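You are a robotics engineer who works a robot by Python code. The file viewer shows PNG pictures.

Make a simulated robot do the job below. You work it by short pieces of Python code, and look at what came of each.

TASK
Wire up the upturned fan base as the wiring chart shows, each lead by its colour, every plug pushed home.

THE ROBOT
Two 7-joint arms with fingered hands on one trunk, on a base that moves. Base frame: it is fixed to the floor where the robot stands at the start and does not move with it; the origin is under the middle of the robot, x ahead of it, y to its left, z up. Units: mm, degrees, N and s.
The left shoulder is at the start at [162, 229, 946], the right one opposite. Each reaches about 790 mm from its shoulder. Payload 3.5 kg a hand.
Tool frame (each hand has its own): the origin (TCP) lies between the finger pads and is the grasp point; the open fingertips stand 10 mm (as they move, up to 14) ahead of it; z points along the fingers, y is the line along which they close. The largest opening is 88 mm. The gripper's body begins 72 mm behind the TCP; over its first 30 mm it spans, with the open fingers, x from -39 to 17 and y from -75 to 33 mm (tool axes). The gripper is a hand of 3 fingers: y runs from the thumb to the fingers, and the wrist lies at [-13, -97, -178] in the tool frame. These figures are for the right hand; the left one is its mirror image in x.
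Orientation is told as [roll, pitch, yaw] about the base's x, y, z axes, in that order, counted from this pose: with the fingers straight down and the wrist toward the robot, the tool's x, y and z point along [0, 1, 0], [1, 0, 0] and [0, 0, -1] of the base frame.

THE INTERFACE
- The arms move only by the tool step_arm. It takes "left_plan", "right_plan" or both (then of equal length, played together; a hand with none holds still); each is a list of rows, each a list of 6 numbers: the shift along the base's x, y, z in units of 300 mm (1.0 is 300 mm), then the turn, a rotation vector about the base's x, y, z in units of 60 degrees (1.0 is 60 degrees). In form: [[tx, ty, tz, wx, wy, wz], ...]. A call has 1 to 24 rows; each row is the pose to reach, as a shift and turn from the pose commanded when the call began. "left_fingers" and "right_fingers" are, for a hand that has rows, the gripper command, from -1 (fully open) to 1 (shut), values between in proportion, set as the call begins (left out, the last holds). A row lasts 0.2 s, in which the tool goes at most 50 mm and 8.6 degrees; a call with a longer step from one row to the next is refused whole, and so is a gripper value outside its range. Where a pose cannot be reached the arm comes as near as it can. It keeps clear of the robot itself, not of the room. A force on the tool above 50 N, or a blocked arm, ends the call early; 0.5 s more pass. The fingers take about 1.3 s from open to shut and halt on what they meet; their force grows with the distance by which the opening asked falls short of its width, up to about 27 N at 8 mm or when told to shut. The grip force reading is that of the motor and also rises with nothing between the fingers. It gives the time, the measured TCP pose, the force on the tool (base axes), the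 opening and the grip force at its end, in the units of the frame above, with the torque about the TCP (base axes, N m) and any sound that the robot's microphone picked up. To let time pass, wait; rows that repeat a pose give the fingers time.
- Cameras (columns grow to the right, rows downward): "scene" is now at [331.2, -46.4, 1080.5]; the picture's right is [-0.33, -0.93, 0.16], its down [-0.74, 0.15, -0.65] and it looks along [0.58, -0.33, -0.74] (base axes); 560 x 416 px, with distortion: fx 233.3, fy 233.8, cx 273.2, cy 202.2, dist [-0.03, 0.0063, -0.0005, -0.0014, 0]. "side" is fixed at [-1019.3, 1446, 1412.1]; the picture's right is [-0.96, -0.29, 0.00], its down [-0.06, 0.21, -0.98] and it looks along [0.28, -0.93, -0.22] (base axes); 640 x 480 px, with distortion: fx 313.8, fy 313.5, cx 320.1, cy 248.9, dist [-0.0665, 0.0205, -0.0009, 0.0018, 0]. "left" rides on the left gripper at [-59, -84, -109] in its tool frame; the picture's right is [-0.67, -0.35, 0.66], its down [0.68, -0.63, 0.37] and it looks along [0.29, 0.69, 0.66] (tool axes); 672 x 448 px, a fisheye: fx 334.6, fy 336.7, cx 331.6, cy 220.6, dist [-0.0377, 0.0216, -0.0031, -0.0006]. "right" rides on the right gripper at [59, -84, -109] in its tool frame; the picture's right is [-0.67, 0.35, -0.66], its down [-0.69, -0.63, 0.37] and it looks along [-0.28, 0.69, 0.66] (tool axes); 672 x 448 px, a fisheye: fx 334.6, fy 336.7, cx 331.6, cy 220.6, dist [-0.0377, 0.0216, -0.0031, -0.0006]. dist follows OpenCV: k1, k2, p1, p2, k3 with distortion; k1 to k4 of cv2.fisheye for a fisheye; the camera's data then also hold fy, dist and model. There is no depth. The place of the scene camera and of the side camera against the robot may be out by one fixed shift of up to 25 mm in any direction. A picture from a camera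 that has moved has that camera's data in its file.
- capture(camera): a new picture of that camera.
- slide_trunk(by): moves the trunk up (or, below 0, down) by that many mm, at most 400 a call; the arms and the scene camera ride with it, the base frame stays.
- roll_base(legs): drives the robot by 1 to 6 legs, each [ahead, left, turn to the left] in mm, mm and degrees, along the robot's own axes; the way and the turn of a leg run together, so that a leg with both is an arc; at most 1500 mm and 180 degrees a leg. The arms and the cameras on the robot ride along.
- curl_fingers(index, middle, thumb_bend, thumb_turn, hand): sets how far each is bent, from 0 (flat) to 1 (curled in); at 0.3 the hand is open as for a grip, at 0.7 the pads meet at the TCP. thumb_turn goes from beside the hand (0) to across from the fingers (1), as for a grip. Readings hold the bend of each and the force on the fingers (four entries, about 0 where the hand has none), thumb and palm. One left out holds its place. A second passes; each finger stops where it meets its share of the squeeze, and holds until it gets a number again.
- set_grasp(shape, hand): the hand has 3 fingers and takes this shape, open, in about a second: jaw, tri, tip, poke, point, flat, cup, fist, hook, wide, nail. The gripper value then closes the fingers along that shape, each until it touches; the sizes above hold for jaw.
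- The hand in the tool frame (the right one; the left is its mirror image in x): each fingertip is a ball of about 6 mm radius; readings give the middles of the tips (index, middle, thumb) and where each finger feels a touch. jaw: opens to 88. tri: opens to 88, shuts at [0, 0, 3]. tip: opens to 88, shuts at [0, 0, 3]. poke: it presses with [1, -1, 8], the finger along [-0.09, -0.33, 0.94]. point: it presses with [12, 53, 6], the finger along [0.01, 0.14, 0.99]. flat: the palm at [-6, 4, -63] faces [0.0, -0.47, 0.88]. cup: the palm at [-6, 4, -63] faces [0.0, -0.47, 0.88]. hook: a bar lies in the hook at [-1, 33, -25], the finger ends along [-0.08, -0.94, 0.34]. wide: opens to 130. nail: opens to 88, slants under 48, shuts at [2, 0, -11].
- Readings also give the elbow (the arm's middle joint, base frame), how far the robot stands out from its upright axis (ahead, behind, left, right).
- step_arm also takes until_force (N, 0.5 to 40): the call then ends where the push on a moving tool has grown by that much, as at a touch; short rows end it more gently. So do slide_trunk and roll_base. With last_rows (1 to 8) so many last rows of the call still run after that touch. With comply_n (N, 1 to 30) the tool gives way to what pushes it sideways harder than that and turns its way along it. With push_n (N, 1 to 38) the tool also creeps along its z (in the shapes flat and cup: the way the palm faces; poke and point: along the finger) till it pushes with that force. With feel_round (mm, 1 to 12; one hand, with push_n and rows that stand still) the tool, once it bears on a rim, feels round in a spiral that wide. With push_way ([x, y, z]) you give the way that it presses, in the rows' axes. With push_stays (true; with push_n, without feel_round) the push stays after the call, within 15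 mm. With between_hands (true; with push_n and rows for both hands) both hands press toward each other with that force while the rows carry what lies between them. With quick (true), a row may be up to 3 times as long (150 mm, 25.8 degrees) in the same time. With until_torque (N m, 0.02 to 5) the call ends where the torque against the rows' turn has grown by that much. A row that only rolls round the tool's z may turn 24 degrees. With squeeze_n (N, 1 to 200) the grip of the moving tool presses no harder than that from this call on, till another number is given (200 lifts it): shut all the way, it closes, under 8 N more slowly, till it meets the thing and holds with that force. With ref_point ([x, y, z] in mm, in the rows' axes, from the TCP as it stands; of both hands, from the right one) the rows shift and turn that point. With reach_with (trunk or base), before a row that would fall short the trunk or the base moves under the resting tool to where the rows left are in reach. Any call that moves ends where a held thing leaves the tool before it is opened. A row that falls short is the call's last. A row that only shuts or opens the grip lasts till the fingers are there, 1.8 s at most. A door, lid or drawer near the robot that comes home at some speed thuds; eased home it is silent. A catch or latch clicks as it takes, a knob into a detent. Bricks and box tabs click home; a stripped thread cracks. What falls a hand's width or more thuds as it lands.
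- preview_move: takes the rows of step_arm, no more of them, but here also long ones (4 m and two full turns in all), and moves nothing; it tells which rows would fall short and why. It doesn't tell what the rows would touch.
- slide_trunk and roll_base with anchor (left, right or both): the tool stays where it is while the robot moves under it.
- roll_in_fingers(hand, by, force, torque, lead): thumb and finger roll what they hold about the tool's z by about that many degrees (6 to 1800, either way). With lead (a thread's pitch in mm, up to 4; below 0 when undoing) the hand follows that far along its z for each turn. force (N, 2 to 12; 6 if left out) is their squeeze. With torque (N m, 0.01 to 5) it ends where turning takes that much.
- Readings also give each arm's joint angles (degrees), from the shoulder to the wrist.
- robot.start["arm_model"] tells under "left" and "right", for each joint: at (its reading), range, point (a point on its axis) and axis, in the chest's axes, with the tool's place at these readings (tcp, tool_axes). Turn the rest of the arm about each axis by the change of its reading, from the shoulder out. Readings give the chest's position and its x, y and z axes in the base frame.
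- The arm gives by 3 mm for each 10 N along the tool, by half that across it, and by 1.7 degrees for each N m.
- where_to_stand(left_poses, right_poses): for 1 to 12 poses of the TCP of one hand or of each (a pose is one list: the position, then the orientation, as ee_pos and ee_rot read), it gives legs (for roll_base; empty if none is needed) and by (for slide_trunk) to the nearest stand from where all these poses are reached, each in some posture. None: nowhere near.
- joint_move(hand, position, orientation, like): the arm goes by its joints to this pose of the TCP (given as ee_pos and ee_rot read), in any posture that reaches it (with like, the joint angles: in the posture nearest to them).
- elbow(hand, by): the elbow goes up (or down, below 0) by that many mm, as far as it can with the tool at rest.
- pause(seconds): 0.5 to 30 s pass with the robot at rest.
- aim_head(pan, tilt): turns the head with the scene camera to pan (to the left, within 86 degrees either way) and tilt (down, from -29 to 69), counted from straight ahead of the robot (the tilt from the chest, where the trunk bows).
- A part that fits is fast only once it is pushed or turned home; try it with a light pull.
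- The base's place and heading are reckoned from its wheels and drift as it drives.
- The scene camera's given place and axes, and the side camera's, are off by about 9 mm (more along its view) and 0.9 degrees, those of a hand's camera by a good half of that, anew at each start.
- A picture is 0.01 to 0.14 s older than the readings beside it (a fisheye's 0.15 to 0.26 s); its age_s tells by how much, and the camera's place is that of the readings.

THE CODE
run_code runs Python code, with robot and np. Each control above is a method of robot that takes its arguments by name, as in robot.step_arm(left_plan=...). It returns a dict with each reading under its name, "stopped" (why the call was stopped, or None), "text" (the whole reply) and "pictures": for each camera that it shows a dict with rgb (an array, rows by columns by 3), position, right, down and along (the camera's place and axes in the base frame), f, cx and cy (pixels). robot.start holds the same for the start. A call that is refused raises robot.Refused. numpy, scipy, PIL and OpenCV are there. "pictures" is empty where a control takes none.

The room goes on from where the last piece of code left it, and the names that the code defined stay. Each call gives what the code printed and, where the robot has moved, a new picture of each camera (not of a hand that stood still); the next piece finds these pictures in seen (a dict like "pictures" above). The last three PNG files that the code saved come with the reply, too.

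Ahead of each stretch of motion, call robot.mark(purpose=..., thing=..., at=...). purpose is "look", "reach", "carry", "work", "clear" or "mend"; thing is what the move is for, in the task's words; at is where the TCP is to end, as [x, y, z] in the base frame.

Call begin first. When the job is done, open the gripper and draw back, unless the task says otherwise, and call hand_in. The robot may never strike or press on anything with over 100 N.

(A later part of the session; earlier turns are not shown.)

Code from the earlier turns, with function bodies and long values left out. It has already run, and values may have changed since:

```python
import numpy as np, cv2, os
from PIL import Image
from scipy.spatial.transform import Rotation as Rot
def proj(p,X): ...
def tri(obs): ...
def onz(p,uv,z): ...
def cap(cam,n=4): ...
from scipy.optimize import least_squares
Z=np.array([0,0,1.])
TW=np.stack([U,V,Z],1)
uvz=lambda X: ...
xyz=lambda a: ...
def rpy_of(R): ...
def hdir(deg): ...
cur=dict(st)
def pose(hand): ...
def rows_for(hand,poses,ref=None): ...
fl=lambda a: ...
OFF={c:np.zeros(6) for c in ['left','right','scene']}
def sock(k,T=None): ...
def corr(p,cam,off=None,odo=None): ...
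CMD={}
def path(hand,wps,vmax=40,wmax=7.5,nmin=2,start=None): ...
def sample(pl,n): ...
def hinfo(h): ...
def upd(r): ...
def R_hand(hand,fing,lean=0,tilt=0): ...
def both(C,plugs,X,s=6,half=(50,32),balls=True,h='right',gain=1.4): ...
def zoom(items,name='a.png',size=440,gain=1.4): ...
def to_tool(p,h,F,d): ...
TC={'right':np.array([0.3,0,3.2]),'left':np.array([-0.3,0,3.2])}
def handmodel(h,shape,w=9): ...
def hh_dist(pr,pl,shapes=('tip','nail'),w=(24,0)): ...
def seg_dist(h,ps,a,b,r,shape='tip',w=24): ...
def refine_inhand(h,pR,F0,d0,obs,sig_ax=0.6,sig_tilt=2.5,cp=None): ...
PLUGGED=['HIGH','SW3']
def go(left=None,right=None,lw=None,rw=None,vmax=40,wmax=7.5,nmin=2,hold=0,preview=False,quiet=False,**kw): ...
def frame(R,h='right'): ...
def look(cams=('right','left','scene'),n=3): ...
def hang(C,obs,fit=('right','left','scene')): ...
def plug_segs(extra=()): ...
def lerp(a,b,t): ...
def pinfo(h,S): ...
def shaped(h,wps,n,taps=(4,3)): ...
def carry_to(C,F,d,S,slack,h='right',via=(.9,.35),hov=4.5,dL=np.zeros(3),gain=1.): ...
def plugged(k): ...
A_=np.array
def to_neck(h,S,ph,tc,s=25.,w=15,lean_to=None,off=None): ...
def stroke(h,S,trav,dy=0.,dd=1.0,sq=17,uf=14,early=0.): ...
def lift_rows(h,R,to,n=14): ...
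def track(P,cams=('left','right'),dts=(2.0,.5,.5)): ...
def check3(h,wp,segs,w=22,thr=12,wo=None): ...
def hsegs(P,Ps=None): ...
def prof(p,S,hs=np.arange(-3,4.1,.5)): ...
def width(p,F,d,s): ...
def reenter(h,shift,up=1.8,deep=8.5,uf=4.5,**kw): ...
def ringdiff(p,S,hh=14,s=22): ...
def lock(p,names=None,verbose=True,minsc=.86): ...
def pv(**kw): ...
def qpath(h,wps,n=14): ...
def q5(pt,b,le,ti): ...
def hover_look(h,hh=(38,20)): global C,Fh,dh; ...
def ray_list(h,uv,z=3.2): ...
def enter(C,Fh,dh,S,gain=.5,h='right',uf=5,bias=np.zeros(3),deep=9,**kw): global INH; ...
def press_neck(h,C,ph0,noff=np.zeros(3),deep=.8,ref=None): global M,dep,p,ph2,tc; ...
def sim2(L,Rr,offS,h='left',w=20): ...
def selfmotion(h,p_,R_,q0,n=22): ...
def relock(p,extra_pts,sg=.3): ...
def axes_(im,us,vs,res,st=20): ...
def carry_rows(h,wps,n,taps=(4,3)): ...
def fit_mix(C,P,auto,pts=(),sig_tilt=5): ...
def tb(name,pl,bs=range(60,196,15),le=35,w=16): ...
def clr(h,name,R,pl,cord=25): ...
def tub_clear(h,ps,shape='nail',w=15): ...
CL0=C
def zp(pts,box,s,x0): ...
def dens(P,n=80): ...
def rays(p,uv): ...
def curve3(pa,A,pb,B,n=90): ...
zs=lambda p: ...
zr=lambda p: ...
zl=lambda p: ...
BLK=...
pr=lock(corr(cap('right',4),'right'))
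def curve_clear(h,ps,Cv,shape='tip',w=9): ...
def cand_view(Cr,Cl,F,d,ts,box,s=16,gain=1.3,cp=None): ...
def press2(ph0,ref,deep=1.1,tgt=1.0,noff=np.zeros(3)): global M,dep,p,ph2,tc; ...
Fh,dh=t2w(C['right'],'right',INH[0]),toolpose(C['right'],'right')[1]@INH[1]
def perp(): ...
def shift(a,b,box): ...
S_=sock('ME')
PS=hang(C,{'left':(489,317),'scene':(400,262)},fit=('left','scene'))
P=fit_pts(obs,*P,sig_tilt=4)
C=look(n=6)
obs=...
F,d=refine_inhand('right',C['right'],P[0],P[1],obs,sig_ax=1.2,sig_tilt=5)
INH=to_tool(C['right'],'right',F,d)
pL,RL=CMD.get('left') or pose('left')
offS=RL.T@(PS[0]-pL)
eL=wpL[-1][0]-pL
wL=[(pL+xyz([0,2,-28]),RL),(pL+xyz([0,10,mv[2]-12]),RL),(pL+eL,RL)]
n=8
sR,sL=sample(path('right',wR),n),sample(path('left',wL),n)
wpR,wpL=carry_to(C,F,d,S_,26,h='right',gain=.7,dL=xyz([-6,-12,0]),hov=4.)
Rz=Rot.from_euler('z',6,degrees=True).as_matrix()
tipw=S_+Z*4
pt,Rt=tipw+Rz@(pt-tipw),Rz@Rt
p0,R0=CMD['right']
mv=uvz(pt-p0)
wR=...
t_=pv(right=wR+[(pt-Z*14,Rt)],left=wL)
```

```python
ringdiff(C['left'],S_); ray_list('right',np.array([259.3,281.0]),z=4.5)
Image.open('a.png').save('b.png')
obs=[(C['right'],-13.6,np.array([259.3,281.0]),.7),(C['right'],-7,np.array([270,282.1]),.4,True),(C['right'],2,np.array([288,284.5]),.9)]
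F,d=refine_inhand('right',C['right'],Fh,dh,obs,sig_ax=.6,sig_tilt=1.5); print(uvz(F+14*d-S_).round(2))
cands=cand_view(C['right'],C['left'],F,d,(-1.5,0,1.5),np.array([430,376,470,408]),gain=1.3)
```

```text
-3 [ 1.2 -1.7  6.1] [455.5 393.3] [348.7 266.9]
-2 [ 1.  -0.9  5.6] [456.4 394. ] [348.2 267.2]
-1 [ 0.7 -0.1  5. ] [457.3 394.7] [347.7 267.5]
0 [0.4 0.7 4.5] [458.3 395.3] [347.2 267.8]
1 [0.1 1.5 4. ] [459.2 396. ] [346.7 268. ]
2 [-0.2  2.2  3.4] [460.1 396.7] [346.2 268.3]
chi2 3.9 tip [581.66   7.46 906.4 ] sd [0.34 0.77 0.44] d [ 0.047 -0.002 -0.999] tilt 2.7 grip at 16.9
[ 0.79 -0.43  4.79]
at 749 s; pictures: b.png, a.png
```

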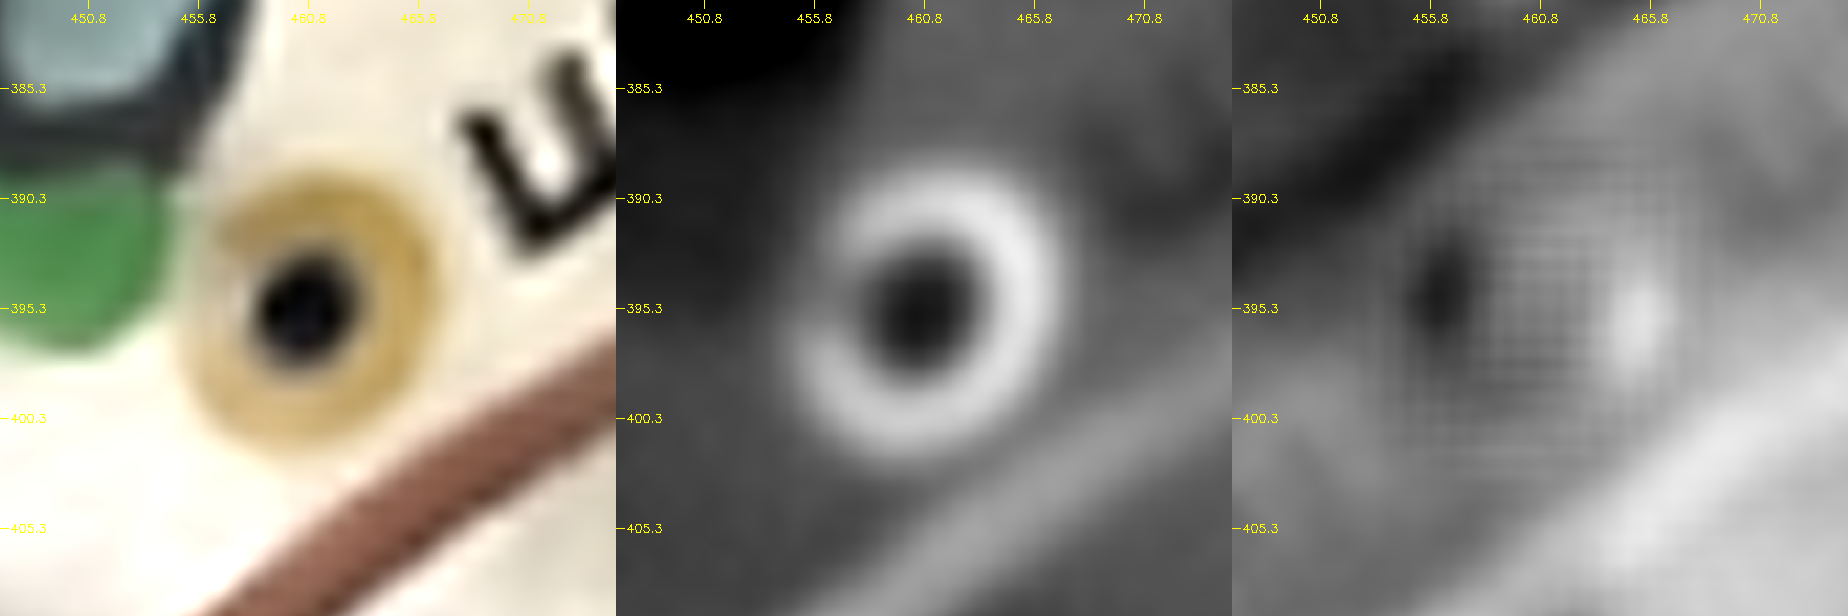

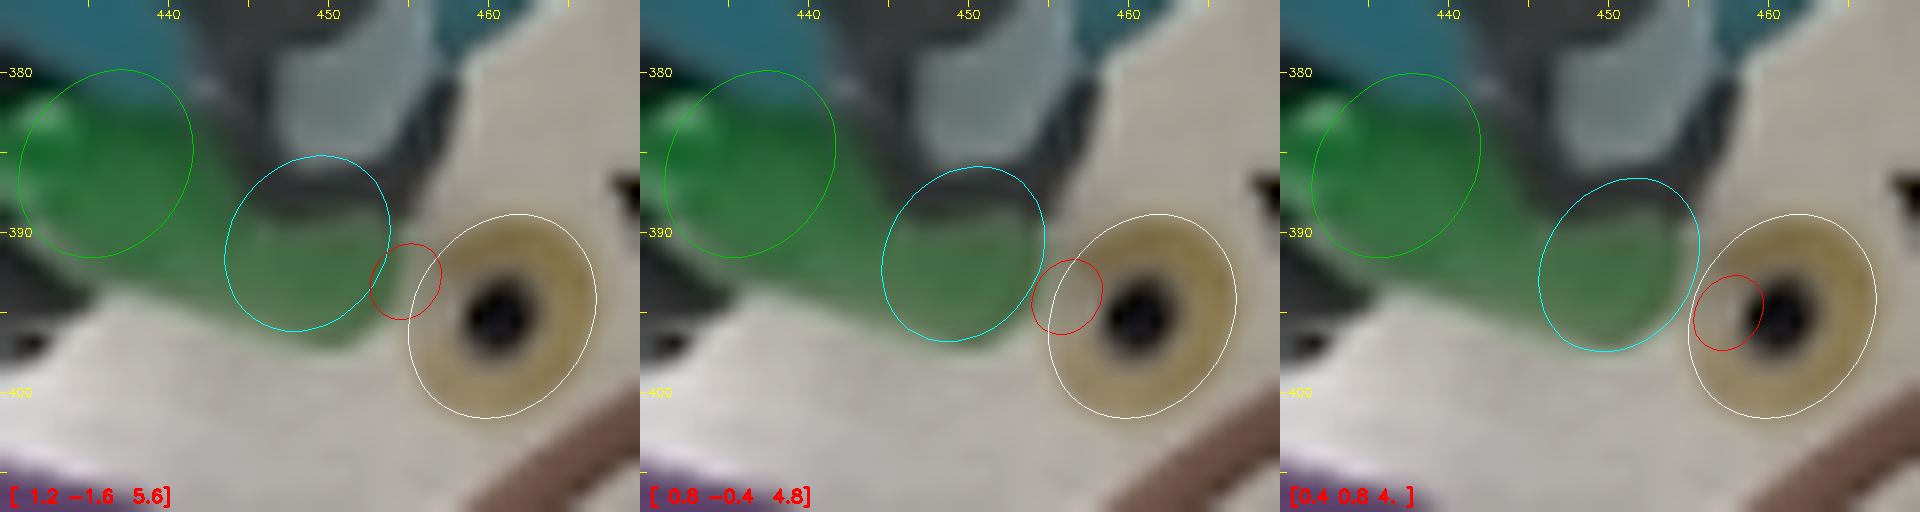

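```python
obs+=[(C['left'],-12,np.array([456.2,394.8]),.5),(C['left'],0,np.array([449.6,392.1]),.6),(C['left'],30,np.array([430.5,385.5]),1.2,True)]
F,d=refine_inhand('right',C['right'],Fh,dh,obs,sig_ax=.8,sig_tilt=2.5); print(uvz(F+14*d-S_).round(2))
robot.mark(purpose='work',thing='push the green plug into the motor socket E',at=fl(pose('right')[0]-Z*13))
p,dep,M,ph,tc=enter(C,F,d,S_,h='right',gain=.3,uf=4.5,deep=9.8)
zoom([(p,S_+Z*12,45,[(S_+Z*(ph or 5),-Z)]),(p,S_+Z*3,22,[])],size=600)
```

```text
chi2 7.5 tip [581.58   7.79 906.29] sd [0.22 0.35 0.27] d [ 0.037 -0.004 -0.999] tilt 2.1 grip at 17.0
[ 0.71 -0.11  4.68]
STOPPED: stopped in row 9 (right hand): the force on the tool changed by as much as was asked; the commanded pose now lies on the row's line, as far along as the tool got
right uvz [578.6   5.7 926.4] rot [-33.5, -3.6, 140.0] F [0.6 0.1 1.7] w 4.2 gf 7.6 q [  57.   47.  -30.  100.  156. -118.  -73.] el [ 450. -294.  984.]
{'grip_width': 4.2, 'grip_force': 7.6, 'finger forces': [7.0, 0.1, 0.0, 0.1, 7.8, 0.0], 'fingertips': [[1.8, 5.1, 3.5], [-6.6, -1.8, -49.7], [-0.2, -10.3, 2.1]], 'touch': [[-0.2, 1.7, 4.2], None, [0.7, -5.9, 3.2]]}
lock right 2 rms 0.05 [ 1.18 -0.27 -1.84  0.03  0.03 -0.04]
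   depth 7.2 ph 7.2 TC deep -1.9 y 2.5 | tips deep -2.5 y -0.1 z 23.5 dz 1.3 | F deep 0.3 y -0.5 | M deep 5 y 24
box (250, 240) scale 6.67 at x 0
box (256, 261) scale 13.64 at x 600
at 751 s; pictures: scene, right, side, a.png
```

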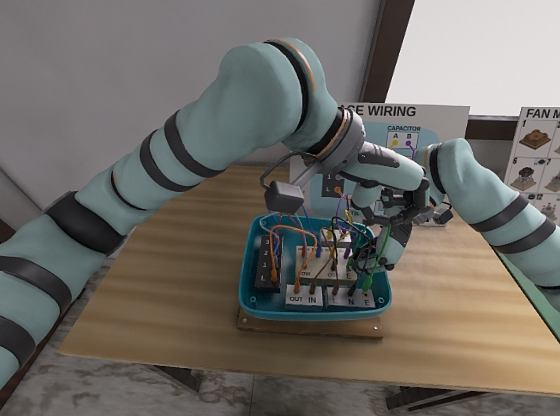

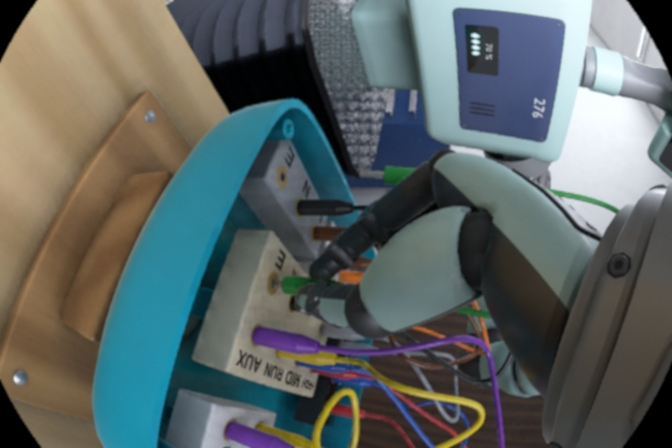

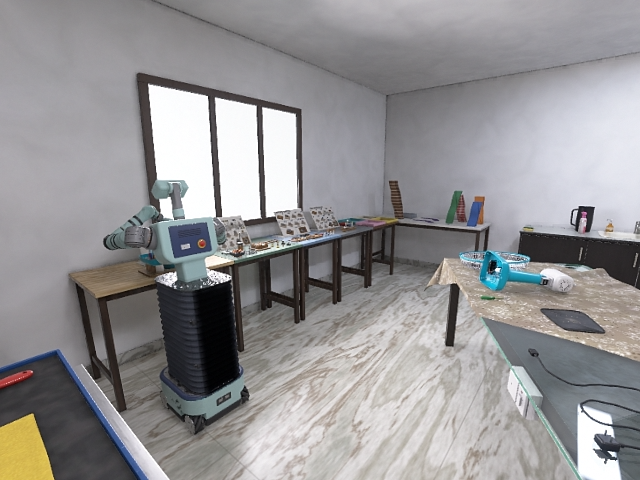

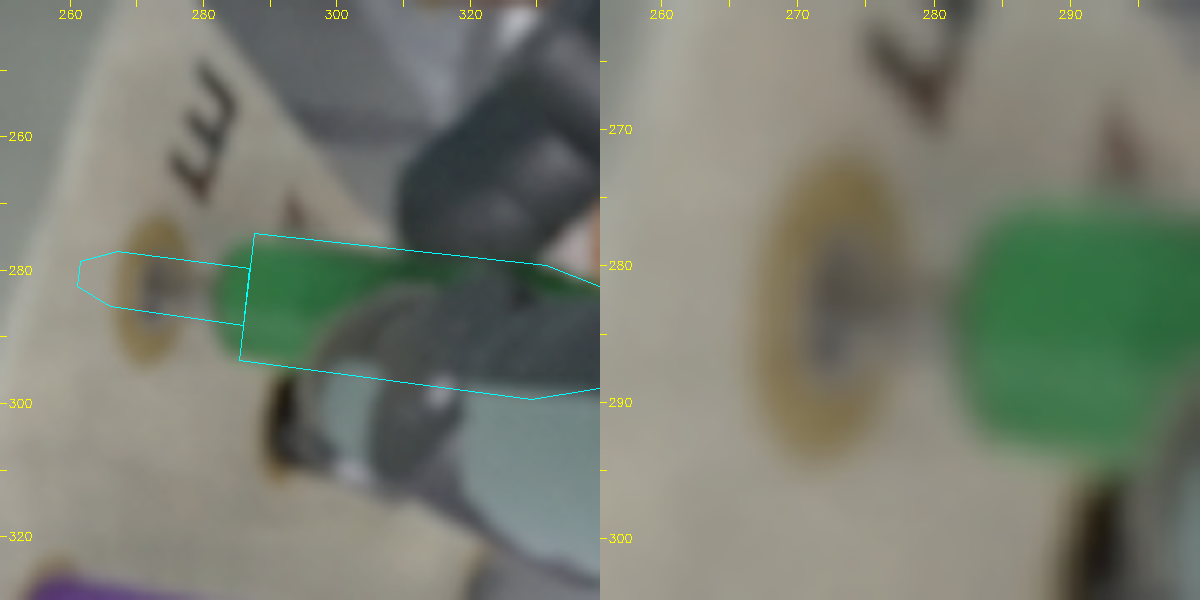

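```python
REF=C['right']
def blobc(p,uv,r=7,dark=False):
    g=p['rgb'].astype(float); x0,y0=int(uv[0])-r,int(uv[1])-r; return g[y0:y0+2*r+1,x0:x0+2*r+1]
print('boss',tri([(REF,(266.5,129)),(C['scene'],(380.4,299.9))]), 'screw',tri([(REF,(139.5,118)),(C['scene'],(378.3,331.5))]))
print(uvz(tri([(REF,(266.5,129)),(C['scene'],(380.4,299.9))])[0]),uvz(tri([(REF,(139.5,118)),(C['scene'],(378.3,331.5))])[0]))
zoom([(REF,A_([266.,129]),16,[]),(REF,A_([139.,118]),16,[]),(REF,A_([17.,365]),16,[]),(C['scene'],A_([379.,315]),24,[])],size=440)
```

```text
boss (array([ 468.60933081, -237.23052619,  909.72146297]), [0.5, 0.5]) screw (array([ 448.84326337, -249.02708612,  814.19558193]), [3.5, 3.5])
[524.05051459 -35.27159809 909.72146297] [510.46503676 -53.85360661 814.19558193]
box (250, 113) scale 13.75 at x 0
box (123, 102) scale 13.75 at x 440
box (1, 349) scale 13.75 at x 880
box (355, 291) scale 9.17 at x 1320
at 751 s; pictures: a.png
```

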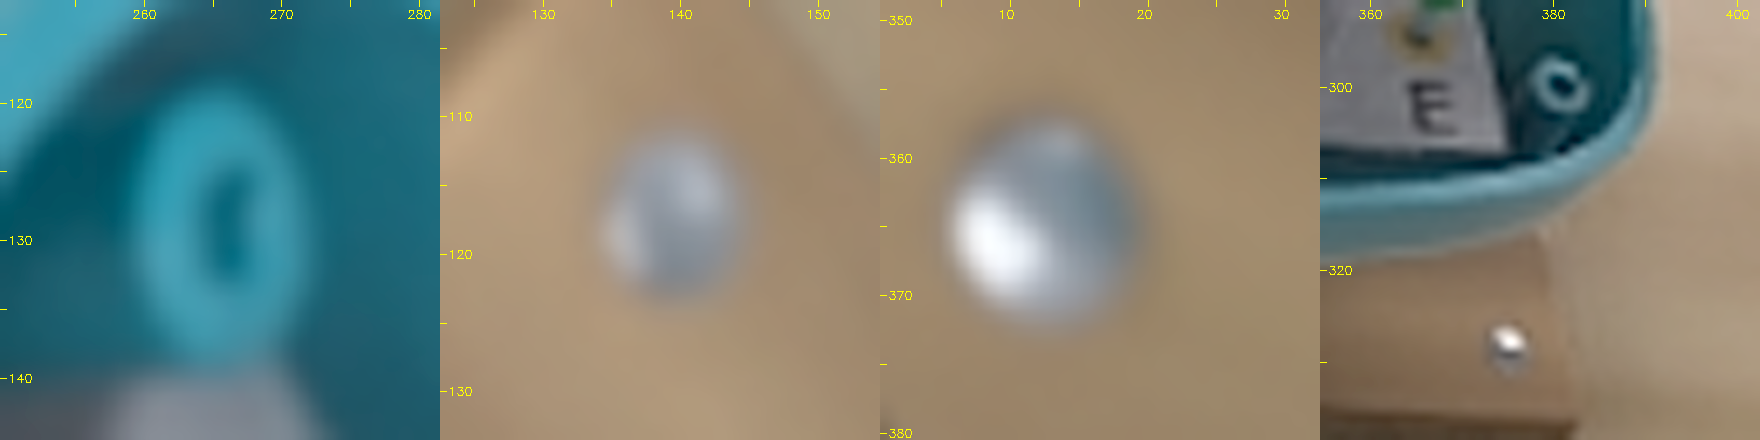

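```python
def screw_px(p,uv,r=9):
    uv=A_(uv,dtype=float) if False else np.array(uv,float); H,W=p['rgb'].shape[:2]
    for it in range(3):
        x0,y0=int(round(uv[0]))-r,int(round(uv[1]))-r
        if x0<0 or y0<0 or x0+2*r+1>W or y0+2*r+1>H: return None
        g=p['rgb'][y0:y0+2*r+1,x0:x0+2*r+1].astype(float); s=(g[...,2]-g[...,0])/(g.sum(-1)+30)
        yy,xx=np.mgrid[-r:r+1,-r:r+1]; bg=np.median(s[xx**2+yy**2>(r-1)**2]); top=-0.005
        if s.max()<bg+.5*(top-bg) or top-bg<.04: return None
        w=np.clip(((s-bg)/(top-bg)-.3)/.4,0,1)*(xx**2+yy**2<=r*r); uv=np.array([x0+r+(w*xx).sum()/w.sum(),y0+r+(w*yy).sum()/w.sum()])
    return uv
SCR={}
for nm,X0,uvr in (('nr',None,(139.6,117.5)),('fr',None,(12.5,365))):
    X0=onz(REF,uvr,817.); ob=[]
    for q in (REF,CL0['right'],pr):
        uv=screw_px(q,proj(q,X0)); print(nm,proj(q,X0).round(1),uv)
        if uv is not None: ob.append((q,uv))
    if nm=='nr': ob.append((C['scene'],A_([375.1,328.7])))
    X,e=tri(ob); print(uvz(X).round(1),e); SCR[nm]=X
```

```text
nr [139.6 117.5] [139.68733117 117.31280933]
nr [146.7 207.1] [146.48066657 205.17004109]
nr [147.1 207.5] [147.14536052 205.53414342]
[512.6 -51.7 814.8] [0.2, 0.1, 0.2, 0.1]
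fr [ 12.5 365. ] [ 12.51230186 364.82015926]
fr [111.3 385.3] [110.7462783  384.79995232]
fr [112.2 385.4] [111.74045393 384.59786774]
[675.9 -50.8 814.6] [0.0, 0.1, 0.2]
at 751 s; pictures: none, as the robot has not moved
```

```python
if 'lock0' not in globals(): lock0=lock
WEAK=set()
def lock(p,names=None,verbose=True,minsc=.86):
    if p['cam']!='right': return lock0(p,names,verbose,minsc)
    import io,contextlib
    with contextlib.redirect_stdout(io.StringIO()): q=lock0(p,names,False,minsc)
    X=[sock(k) for k in q['det']]; uv=list(q['det'].values()); w=[.9 if k in WEAK else .2 for k in q['det']]; nm=list(q['det'])
    for k,Xs in SCR.items():
        u_=screw_px(q,proj(q,Xs))
        if u_ is not None and np.linalg.norm(u_-proj(q,Xs))<5: X.append(Xs); uv.append(u_); w.append(.25); nm.append(k)
    X=np.array(X); uv=np.array(uv); w=np.array(w)[:,None]; e0=A_([.8,-.9,.5,.04,.03,0])
    f=lambda e:np.r_[((proj(corr(p,'right',OFF['right']+e),X)-uv)/w).ravel(),(e-e0)/np.array([1.5,1.5,1.5,.1,.1,.1])]
    o=least_squares(f,e0,loss='soft_l1',f_scale=2); q2=corr(p,'right',OFF['right']+o.x); q2['det']=q['det']
    if verbose or len(X)<3: print('lock right',dict(zip(nm,np.linalg.norm(proj(q2,X)-uv,axis=1).round(1).tolist())),o.x.round(2))
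    return q2
q=lock(corr(REF,'right')); WEAK.add('ME')
q=lock(corr(cap('right',4),'right'))
p,dep,M,ph,tc=pinfo('right',S_); print(perp())
```

```text
lock right {'ME': 0.1, 'E': 0.0, 'nr': 0.2, 'fr': 0.1} [ 1.57 -1.33  0.52  0.07  0.05  0.07]
lock right {'ME': 1.0, 'E': 0.1, 'nr': 0.3, 'fr': 0.2} [ 1.07 -0.14 -0.59  0.15  0.02 -0.04]
   depth 7.8 ph 7.3 TC deep -1.2 y 3.5 | tips deep -1.9 y 0.9 z 22.9 dz 1.3 | F deep 0.3 y -0.5 | M deep 4 y 22
[-2.1, 0.1]
at 751 s; pictures: none, as the robot has not moved
```

```python
p,dep,M,ph,tc=stroke('right',S_,3.2,dy=-.6,dd=.8,sq=11,uf=6); print(perp())
zoom([(p,S_+Z*12,45,[(S_+Z*(ph or 5),-Z)]),(p,S_+Z*3,22,[])],size=600)
```

```text
stopped in row 4 (right hand): the force [578.2   3.5 924.1] F [-2.7 -3.2  0.2] [8.4, 0.0, 0.0, 0.0, 6.9, 0.1] [[-1.3, 0.1, 4.6], None, [0.3, -5.0, 5.0]] 752.5
   depth 10.0 ph 9.9 TC deep -3.0 y 2.5 | tips deep -5.5 y 0.8 z 20.9 dz -0.8 | F deep -3.8 y 1.6 | M deep -98 y 36
[-3.8, -4.2]
box (256, 242) scale 6.67 at x 0
box (262, 263) scale 13.64 at x 600
at 753 s; pictures: scene, side, a.png
```

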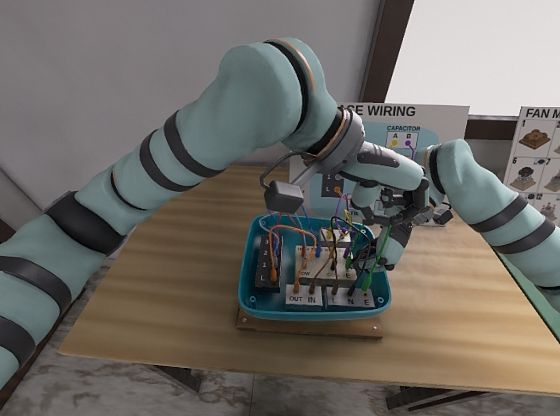

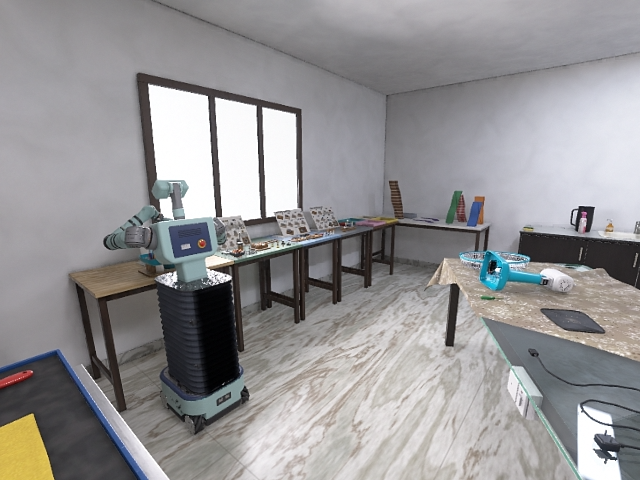

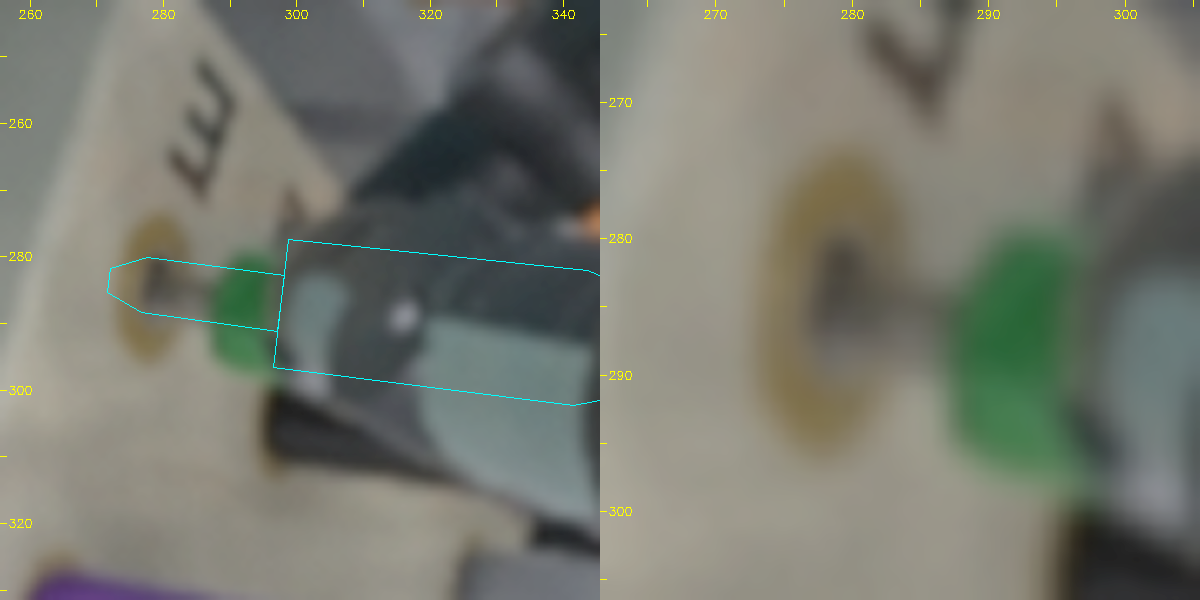

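```python
robot.mark(purpose='mend',thing='regrip the green plug in the motor socket E',at=fl(S_+Z*35))
ph=6.8; cur['right_force']=fl(A_(cur['right_force'])*.5)
C=to_neck('right',S_,ph,tc,w=14,off=-frame(pose('right')[1])[0]*.2)
pl=corr(cap('left',6),'left',OFF['left']+A_([-0.18,-0.1,-2.31,-0.03,0.03,0.01])); C['left']=pl
both(C,[(S_+Z*ph,-Z)],S_+Z*(ph+12),half=(48,28),gain=1.4)
```

```text
right uvz [582.    8.1 935.3] rot [-33.5, -3.7, 140.0] F [1.1 0.8 0.7] w 15.6 gf 0.0 q [  59.   47.  -31.   99.  158. -118.  -72.] el [ 453. -293.  992.]
lock right {'ME': 0.3, 'E': 0.2, 'nr': 0.4, 'fr': 0.0} [ 1.78 -1.61 -0.01  0.09  0.02  0.13]
lock left 1 rms 0.02 [ 0.61  0.47 -0.85 -0.03  0.04 -0.  ]
err lean 2.1 fingers -1.0 up -0.6 tips [ 0.4 -0.   2.3]
at 755 s; pictures: scene, right, side, a.png
```

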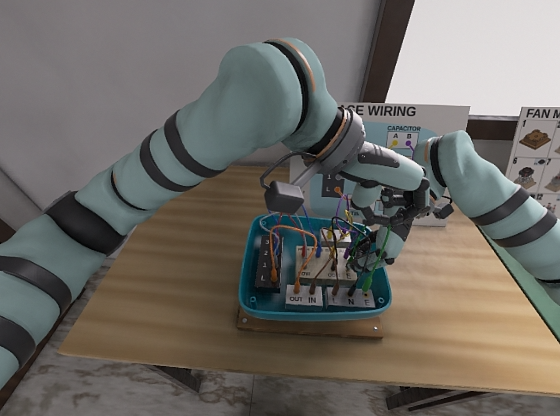

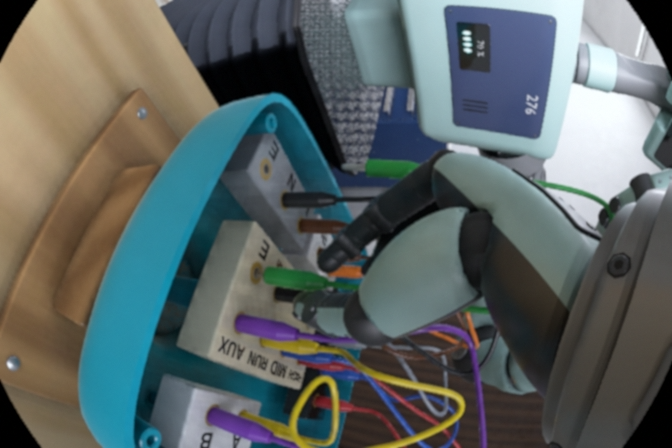

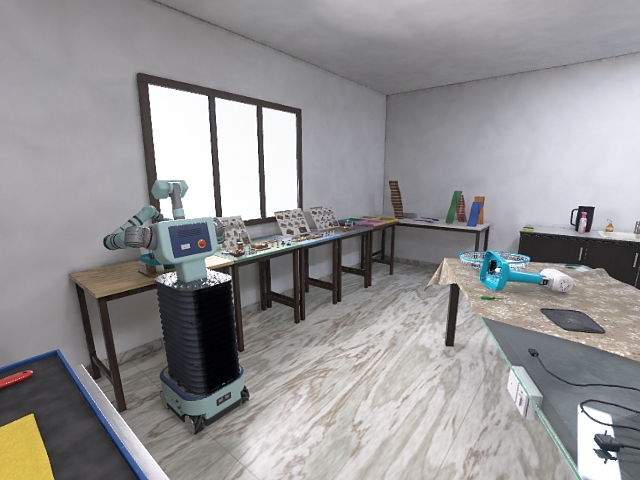

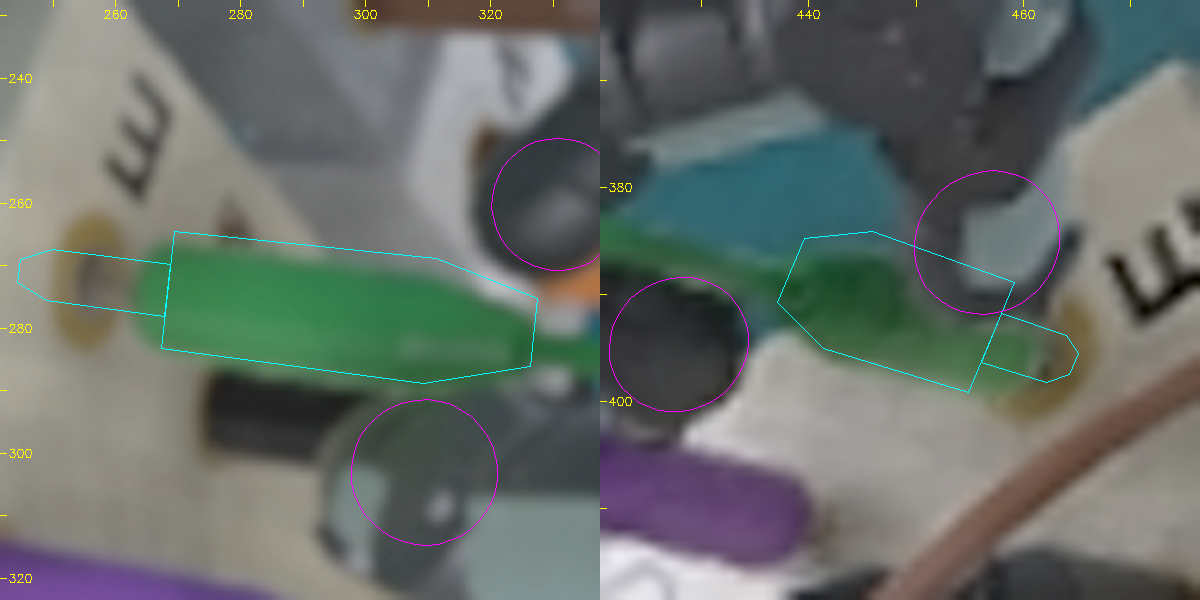

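```python
ph=6.1
r=upd(robot.step_arm(right_plan=[[0]*6]*3,right_fingers=1,squeeze_n=6)); hinfo('right')
p,dep,M,ph2,tc=pinfo('right',S_); print('perp',perp())
C['right']=p; C['left']=corr(cap('left',6),'left',OFF['left']+A_([-0.18,-0.1,-2.31,-0.03,0.03,0.01]))
both(C,[(S_+Z*ph,-Z)],S_+Z*(ph+12),half=(48,28),gain=1.4)
```

```text
{'grip_width': 3.8, 'grip_force': 5.7, 'finger forces': [5.2, 0.2, 0.0, 0.1, 5.4, 0.1], 'fingertips': [[0.7, 6.8, 3.2], [-6.5, -2.8, -45.9], [0.3, -9.3, 2.3]], 'touch': [[0.5, 2.4, 4.6], None, [0.8, -4.3, 2.7]]}
   depth -1.7 ph 6.7 TC deep 2.0 y 1.0 | tips deep 1.5 y -0.3 z 32.6 dz -0.1 | F deep -0.1 y 0.0 | M deep 12 y 28
perp [-0.9, 0.2]
at 757 s; pictures: scene, right, side, a.png
```

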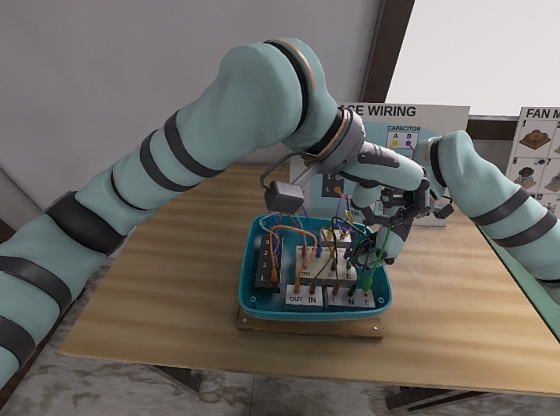

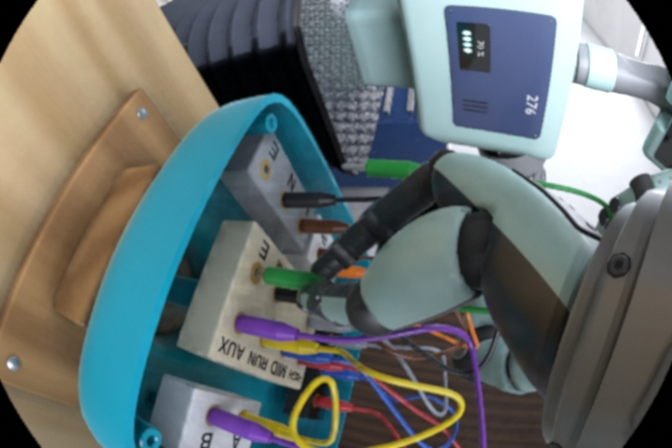

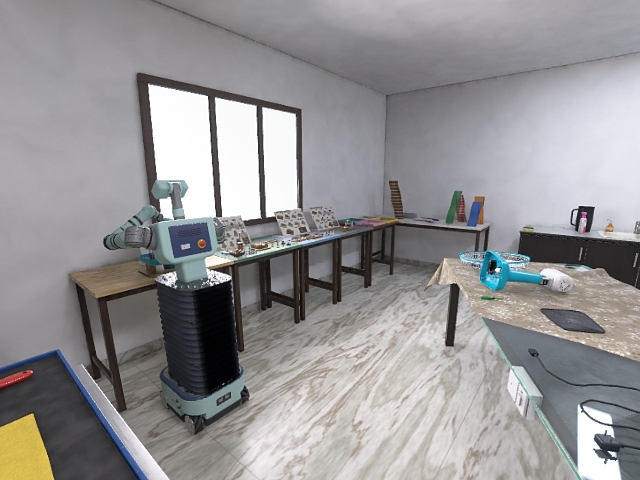

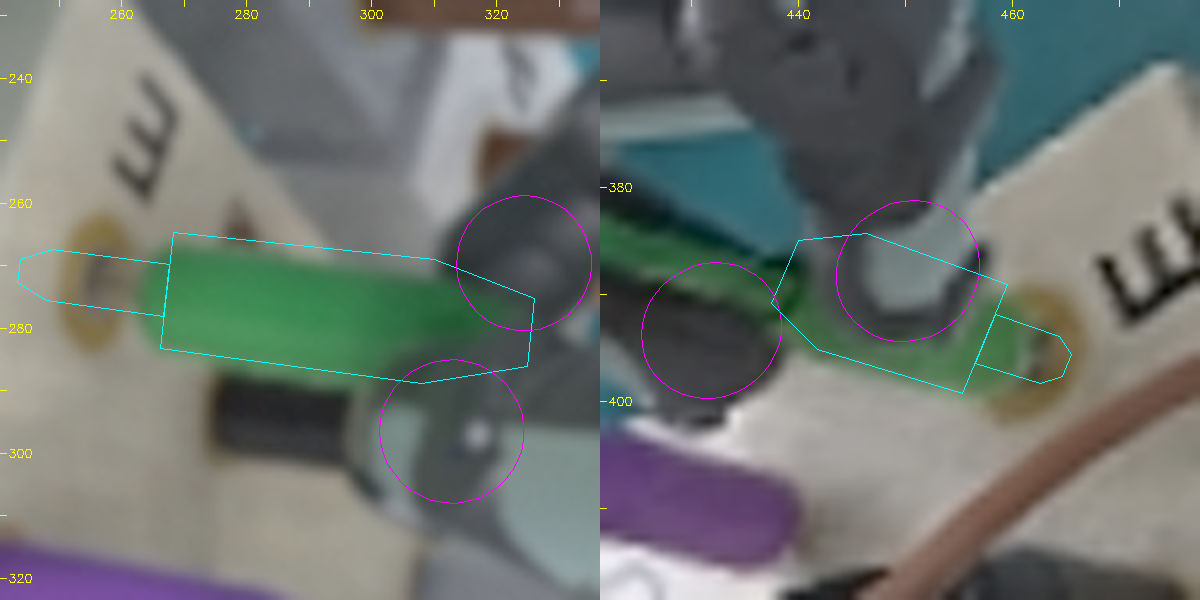

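```python
robot.mark(purpose='work',thing='push the green plug home in the motor socket E',at=fl(pose('right')[0]-Z*8))
p,dep,M,ph2,tc=stroke('right',S_,ph+9,dy=-.3,dd=.5,early=-.1,sq=17,uf=13); print(perp())
prof(p,S_,np.arange(-1.5,2.6,.5)); prof(p,sock('AUX'),np.arange(-1.5,2.6,.5))
zoom([(p,S_+Z*15,50,[(S_,-Z)]),(p,S_+Z*3,22,[])],size=600)
```

```text
stopped in row 6 (right hand): the force [580.3   6.5 928.2] F [-1.9  0.5  3.2] [17.3, 0.0, 0.0, 0.1, 15.1, 0.0] [[1.8, 2.3, 4.6], None, [0.3, -4.6, 1.5]] 758.5
   depth 4.9 ph 0.5 TC deep 1.6 y 0.9 | tips deep 0.7 y 0.3 z 26.6 dz 1.3 | F deep -0.1 y 2.0 | M deep 19 y 4
[-1.7, 1.2]
[(-1.5, (115, 113, 93)), (-1.0, (104, 103, 78)), (-0.5, (88, 92, 61)), (0.0, (68, 82, 45)), (0.5, (49, 79, 37)), (1.0, (36, 81, 35)), (1.5, (30, 86, 38)), (2.0, (30, 90, 41)), (2.5, (29, 92, 42))]
[(-1.5, (131, 123, 113)), (-1.0, (119, 108, 101)), (-0.5, (99, 84, 87)), (0.0, (78, 57, 78)), (0.5, (68, 40, 84)), (1.0, (69, 37, 97)), (1.5, (73, 39, 107)), (2.0, (76, 41, 112)), (2.5, (78, 42, 116))]
box (246, 227) scale 6.0 at x 0
box (251, 252) scale 13.64 at x 600
at 759 s; pictures: scene, right, side, a.png
```

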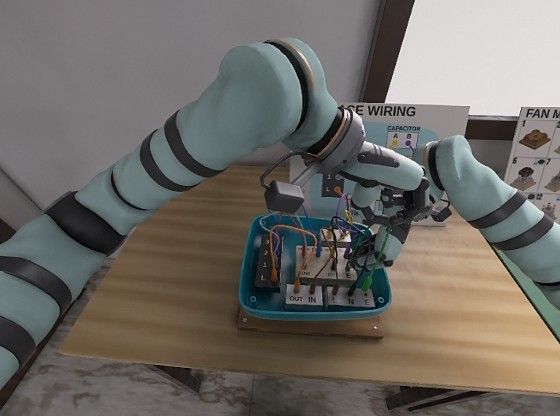

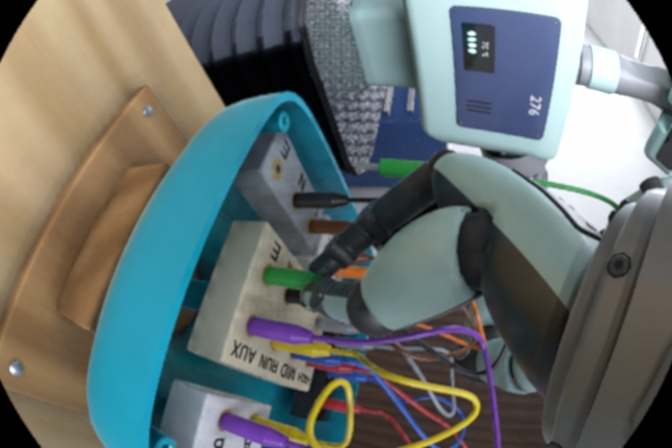

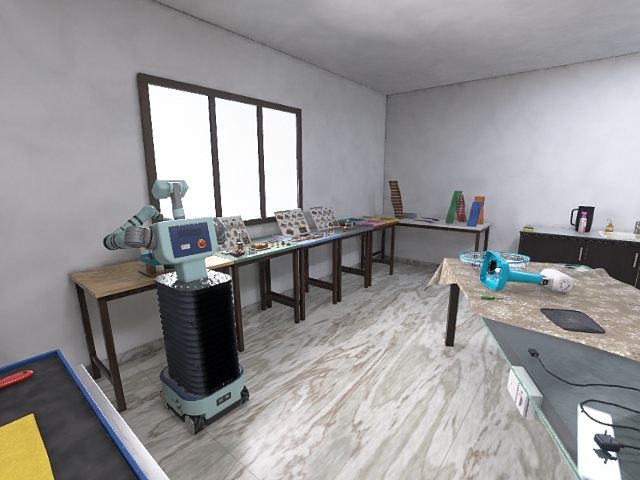

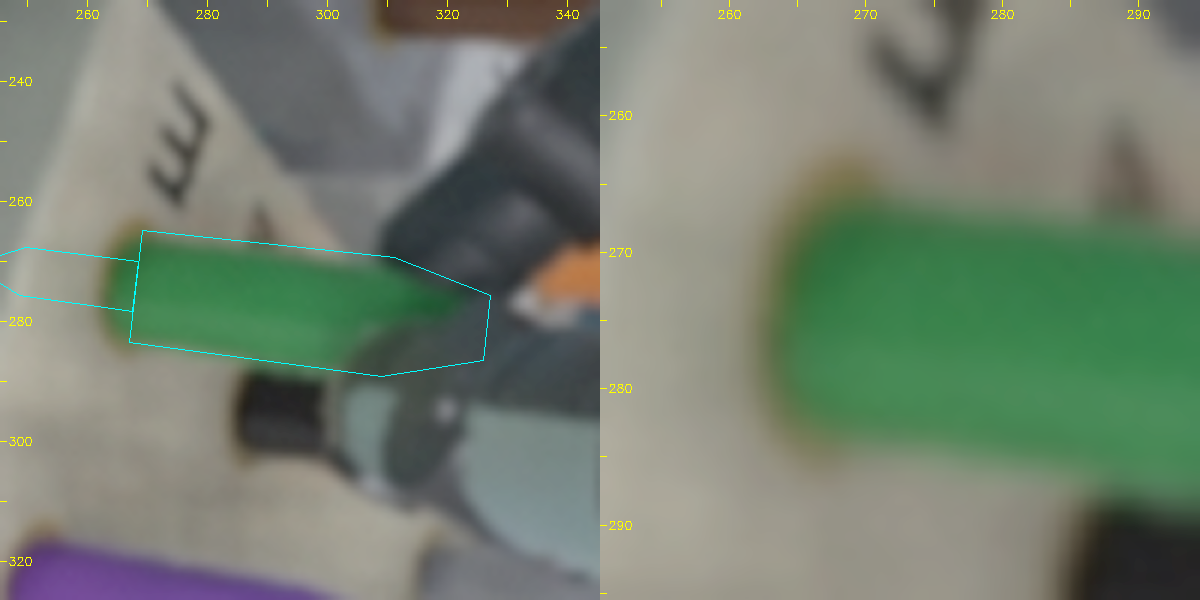

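```python
plugged('ME'); S_=sock('E'); print(uvz(S_))
C=look(n=3)
PS=hang(C,{'left':(487,317),'scene':(369,283),'right':(400,168)},fit=('left','scene'))
pL,RL=CMD.get('left') or pose('left'); offS=RL.T@(PS[0]-pL); print(offS, uvz(PS[0]-pL))
for b in (115,125,135,145,155): print(b,clr('right','E',R_hand('right',b,34),PLUGGED))
Fw=xyz([531,-19,940])
for bl in (-90,-80,-70,-60):
    RL_=R_hand('left',bl,0,16); off=xyz([0,0,-114])+hdir(bl-97)*31; pL_=Fw-off
    print(bl,uvz(pL_).round(),[(b,hh_dist((Fw+Z*17-R_hand('right',b,34)@TC['right'],R_hand('right',b,34)),(pL_,RL_),('tip','nail'),(20,0))[0].item(),
        hh_dist((S_+Z*35-R_hand('right',b,34)@TC['right'],R_hand('right',b,34)),(S_+Z*18-off-Z*30+hdir(bl+130)*12,RL_),('tip','nail'),(9,0))[0].item()) for b in (125,135,145)])
zoom([(C['right'],PS[0],45,[PS]),(C['left'],PS[0],50,[PS]),(C['scene'],PS[0],24,[PS])],size=560,gain=1.4)
```

```text
[535.16676642 -15.23093857 901.61394321]
lock right {'E': 0.2, 'nr': 0.5, 'fr': 0.1} [ 1.16 -1.71  0.36  0.14  0.02  0.11]
lock left 1 rms 0.02 [ 0.5   0.87 -0.92 -0.04  0.04  0.01]
lock scene 1 rms 0.00 [ 0.79  0.56  0.42 -0.03  0.08  0.03]
F [5.205e+02 8.000e-01 9.491e+02] d [-0.06  -0.061 -0.996] tilt 4.9
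[-27.27931401 -37.00519731 109.28563405] [ -27.27931401    5.44847552 -115.25210867]
115 (4.3, 'N', 'ix1')
125 (7.6, 'N', 'ix1')
135 (9.3, 'N', 'ix2')
145 (11.0, 'N', 'ix2')
155 (12.8, 'N', 'ix2')
-90 [ 562.  -23. 1054.] [(125, 14.3, 26.3), (135, 7.3, 18.8), (145, 0.7, 11.2)]
-80 [ 562.  -17. 1054.] [(125, 21.6, 33.7), (135, 14.3, 26.3), (145, 7.3, 18.8)]
-70 [ 561.  -12. 1054.] [(125, 28.7, 40.7), (135, 21.6, 33.7), (145, 14.3, 26.3)]
-60 [ 560.   -7. 1054.] [(125, 35.7, 46.5), (135, 28.7, 40.7), (145, 21.6, 33.7)]
box (337, 121) scale 6.22 at x 0
box (444, 276) scale 5.6 at x 560
box (340, 264) scale 11.67 at x 1120
at 759 s; pictures: a.png
```

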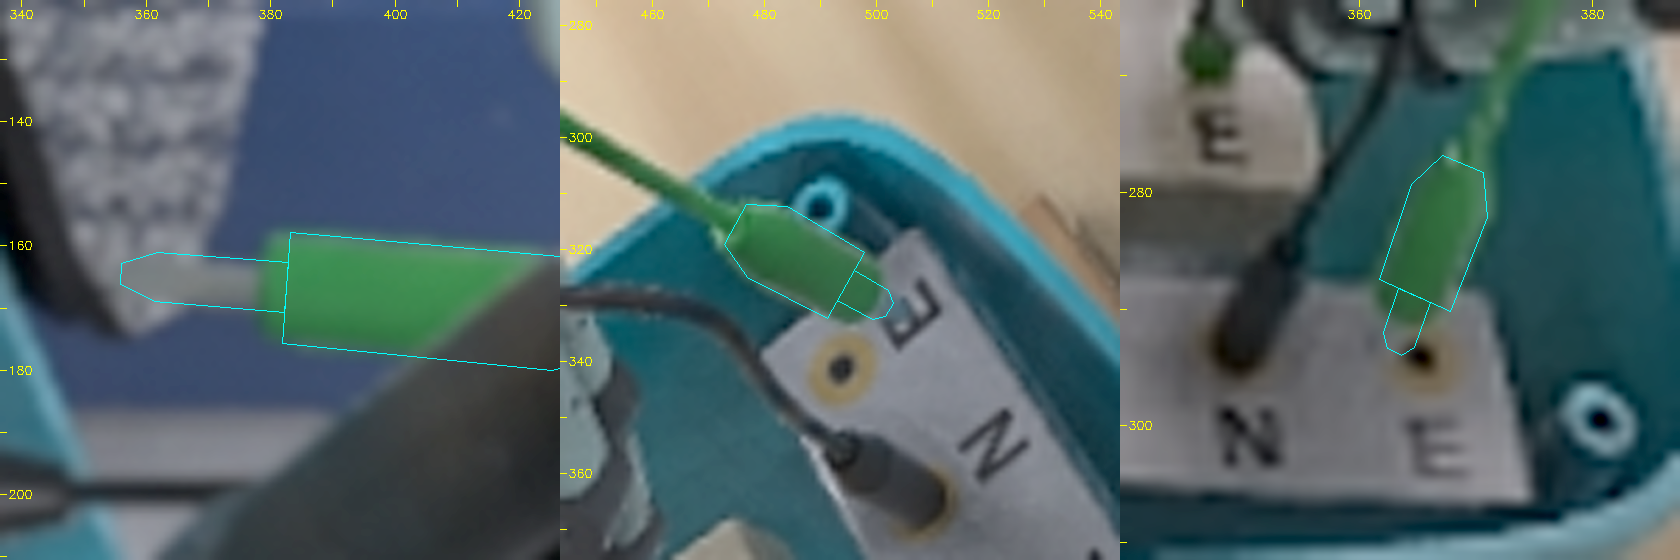

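```python
pR,RR=pose('right'); CMD['right']=(pR,RR); hl,y=frame(RR)
RW=R_hand('right',135,34); pW=xyz([508,-74,982])
wR=[(pR+Z*10+hl*1,RR),(pR+Z*20+xyz([-2,-26,0]),RR),(xyz([562,-62,965]),lerp((pR,RR),(pW,RW),.45)[1]),(pW,RW)]
RH=R_hand('left',-65,0,16); pH=xyz([557,-13,1055])
rowsR=[(pR,RR)]*2+sample(path('right',wR),12)
rowsL=[(pL,RL)]*7+shaped('left',[(pH,RH)],7,taps=(3,2))
n=max(len(rowsR),len(rowsL)); rr=rowsR+[rowsR[-1]]*(n-len(rowsR)); ll=rowsL+[rowsL[-1]]*(n-len(rowsL))
sim2(ll,rr,offS,'right',w=16)
t_=robot.preview_move(left_plan=rows_for('left',ll,(pL,RL)),right_plan=rows_for('right',rr,(pR,RR)))['text'].split('\n')[0]; print(t_)
RI=R_hand('right',135,34); G=xyz([530,-22,957]); print(pv(right=wR+[(G+frame(RI)[0]*12,RI),(G,RI),(S_+Z*35,RI),(S_+Z*20,RI)]))
print(pv(left=[(pH,RH),(pH+xyz([10,16,-52]),RH)]))
A,ra,na=handmodel('right','tip',14); Aq=(S_+Z*22-RI@TC['right']+A@RI.T)@TW; print('lowest near rim',[(na[i],Aq[i].round(),ra[i]) for i in np.argsort(Aq[:,2]-ra)[:1]], min((Aq[i,2]-ra[i],na[i]) for i in range(len(na)) if Aq[i,0]-ra[i]<503 or Aq[i,1]-ra[i]<-45))
```

```text
[580.   6. 928.] [520.   1. 949.] hh 41.2 short (np.float64(13.0), 'ix0') [('AUX', 4.2, 'th2'), ('ME', 1.2, 'th2')]
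[580.   6. 928.] [520.   1. 949.] hh 41.2 short (np.float64(13.0), 'ix0') [('AUX', 4.2, 'th2'), ('ME', 1.2, 'th2')]
[580.   6. 934.] [520.   1. 949.] hh 38.2 short (np.float64(12.8), 'ix0') [('AUX', 5.2, 'th2'), ('ME', 1.6, 'th2')]
[579.  -8. 942.] [520.   1. 949.] hh 40.1 short (np.float64(12.7), 'ix0') []
[576. -20. 949.] [520.   1. 949.] hh 43.1 short (np.float64(17.3), 'ix0') []
[573. -33. 954.] [520.   1. 949.] hh 46.9 short (np.float64(22.0), 'md0') []
[569. -44. 958.] [520.   1. 949.] hh 51.1 short (np.float64(27.6), 'md0') []
[564. -54. 962.] [521.   1. 949.] hh 53.3 short (np.float64(33.0), 'md0') []
[556. -61. 966.] [521.  -0. 949.] hh 55.0 short (np.float64(35.7), 'md0') []
[546. -66. 970.] [522.  -3. 948.] hh 56.9 short (np.float64(35.9), 'md0') []
[535. -68. 974.] [523.  -6. 946.] hh 60.2 short (np.float64(36.0), 'md0') []
[523. -71. 977.] [525.  -9. 944.] hh 65.4 short (np.float64(38.9), 'md0') []
[512. -73. 981.] [526. -13. 943.] hh 72.7 short (np.float64(44.4), 'ix1') []
[508. -74. 982.] [528. -16. 941.] hh 76.2 short (np.float64(44.8), 'ix2') []
[508. -74. 982.] [529. -18. 940.] hh 76.8 short (np.float64(43.6), 'ix2') []
[508. -74. 982.] [530. -19. 940.] hh 77.0 short (np.float64(43.1), 'ix2') []
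[508. -74. 982.] [530. -20. 940.] hh 77.1 short (np.float64(43.0), 'ix2') []
every row is in reach
every row is in reach
every row is in reach
lowest near rim [('ix2', array([527.,  -7., 924.]), np.int64(6))] (np.float64(929.2866227698297), 'ix1')
at 759 s; pictures: scene, side
```

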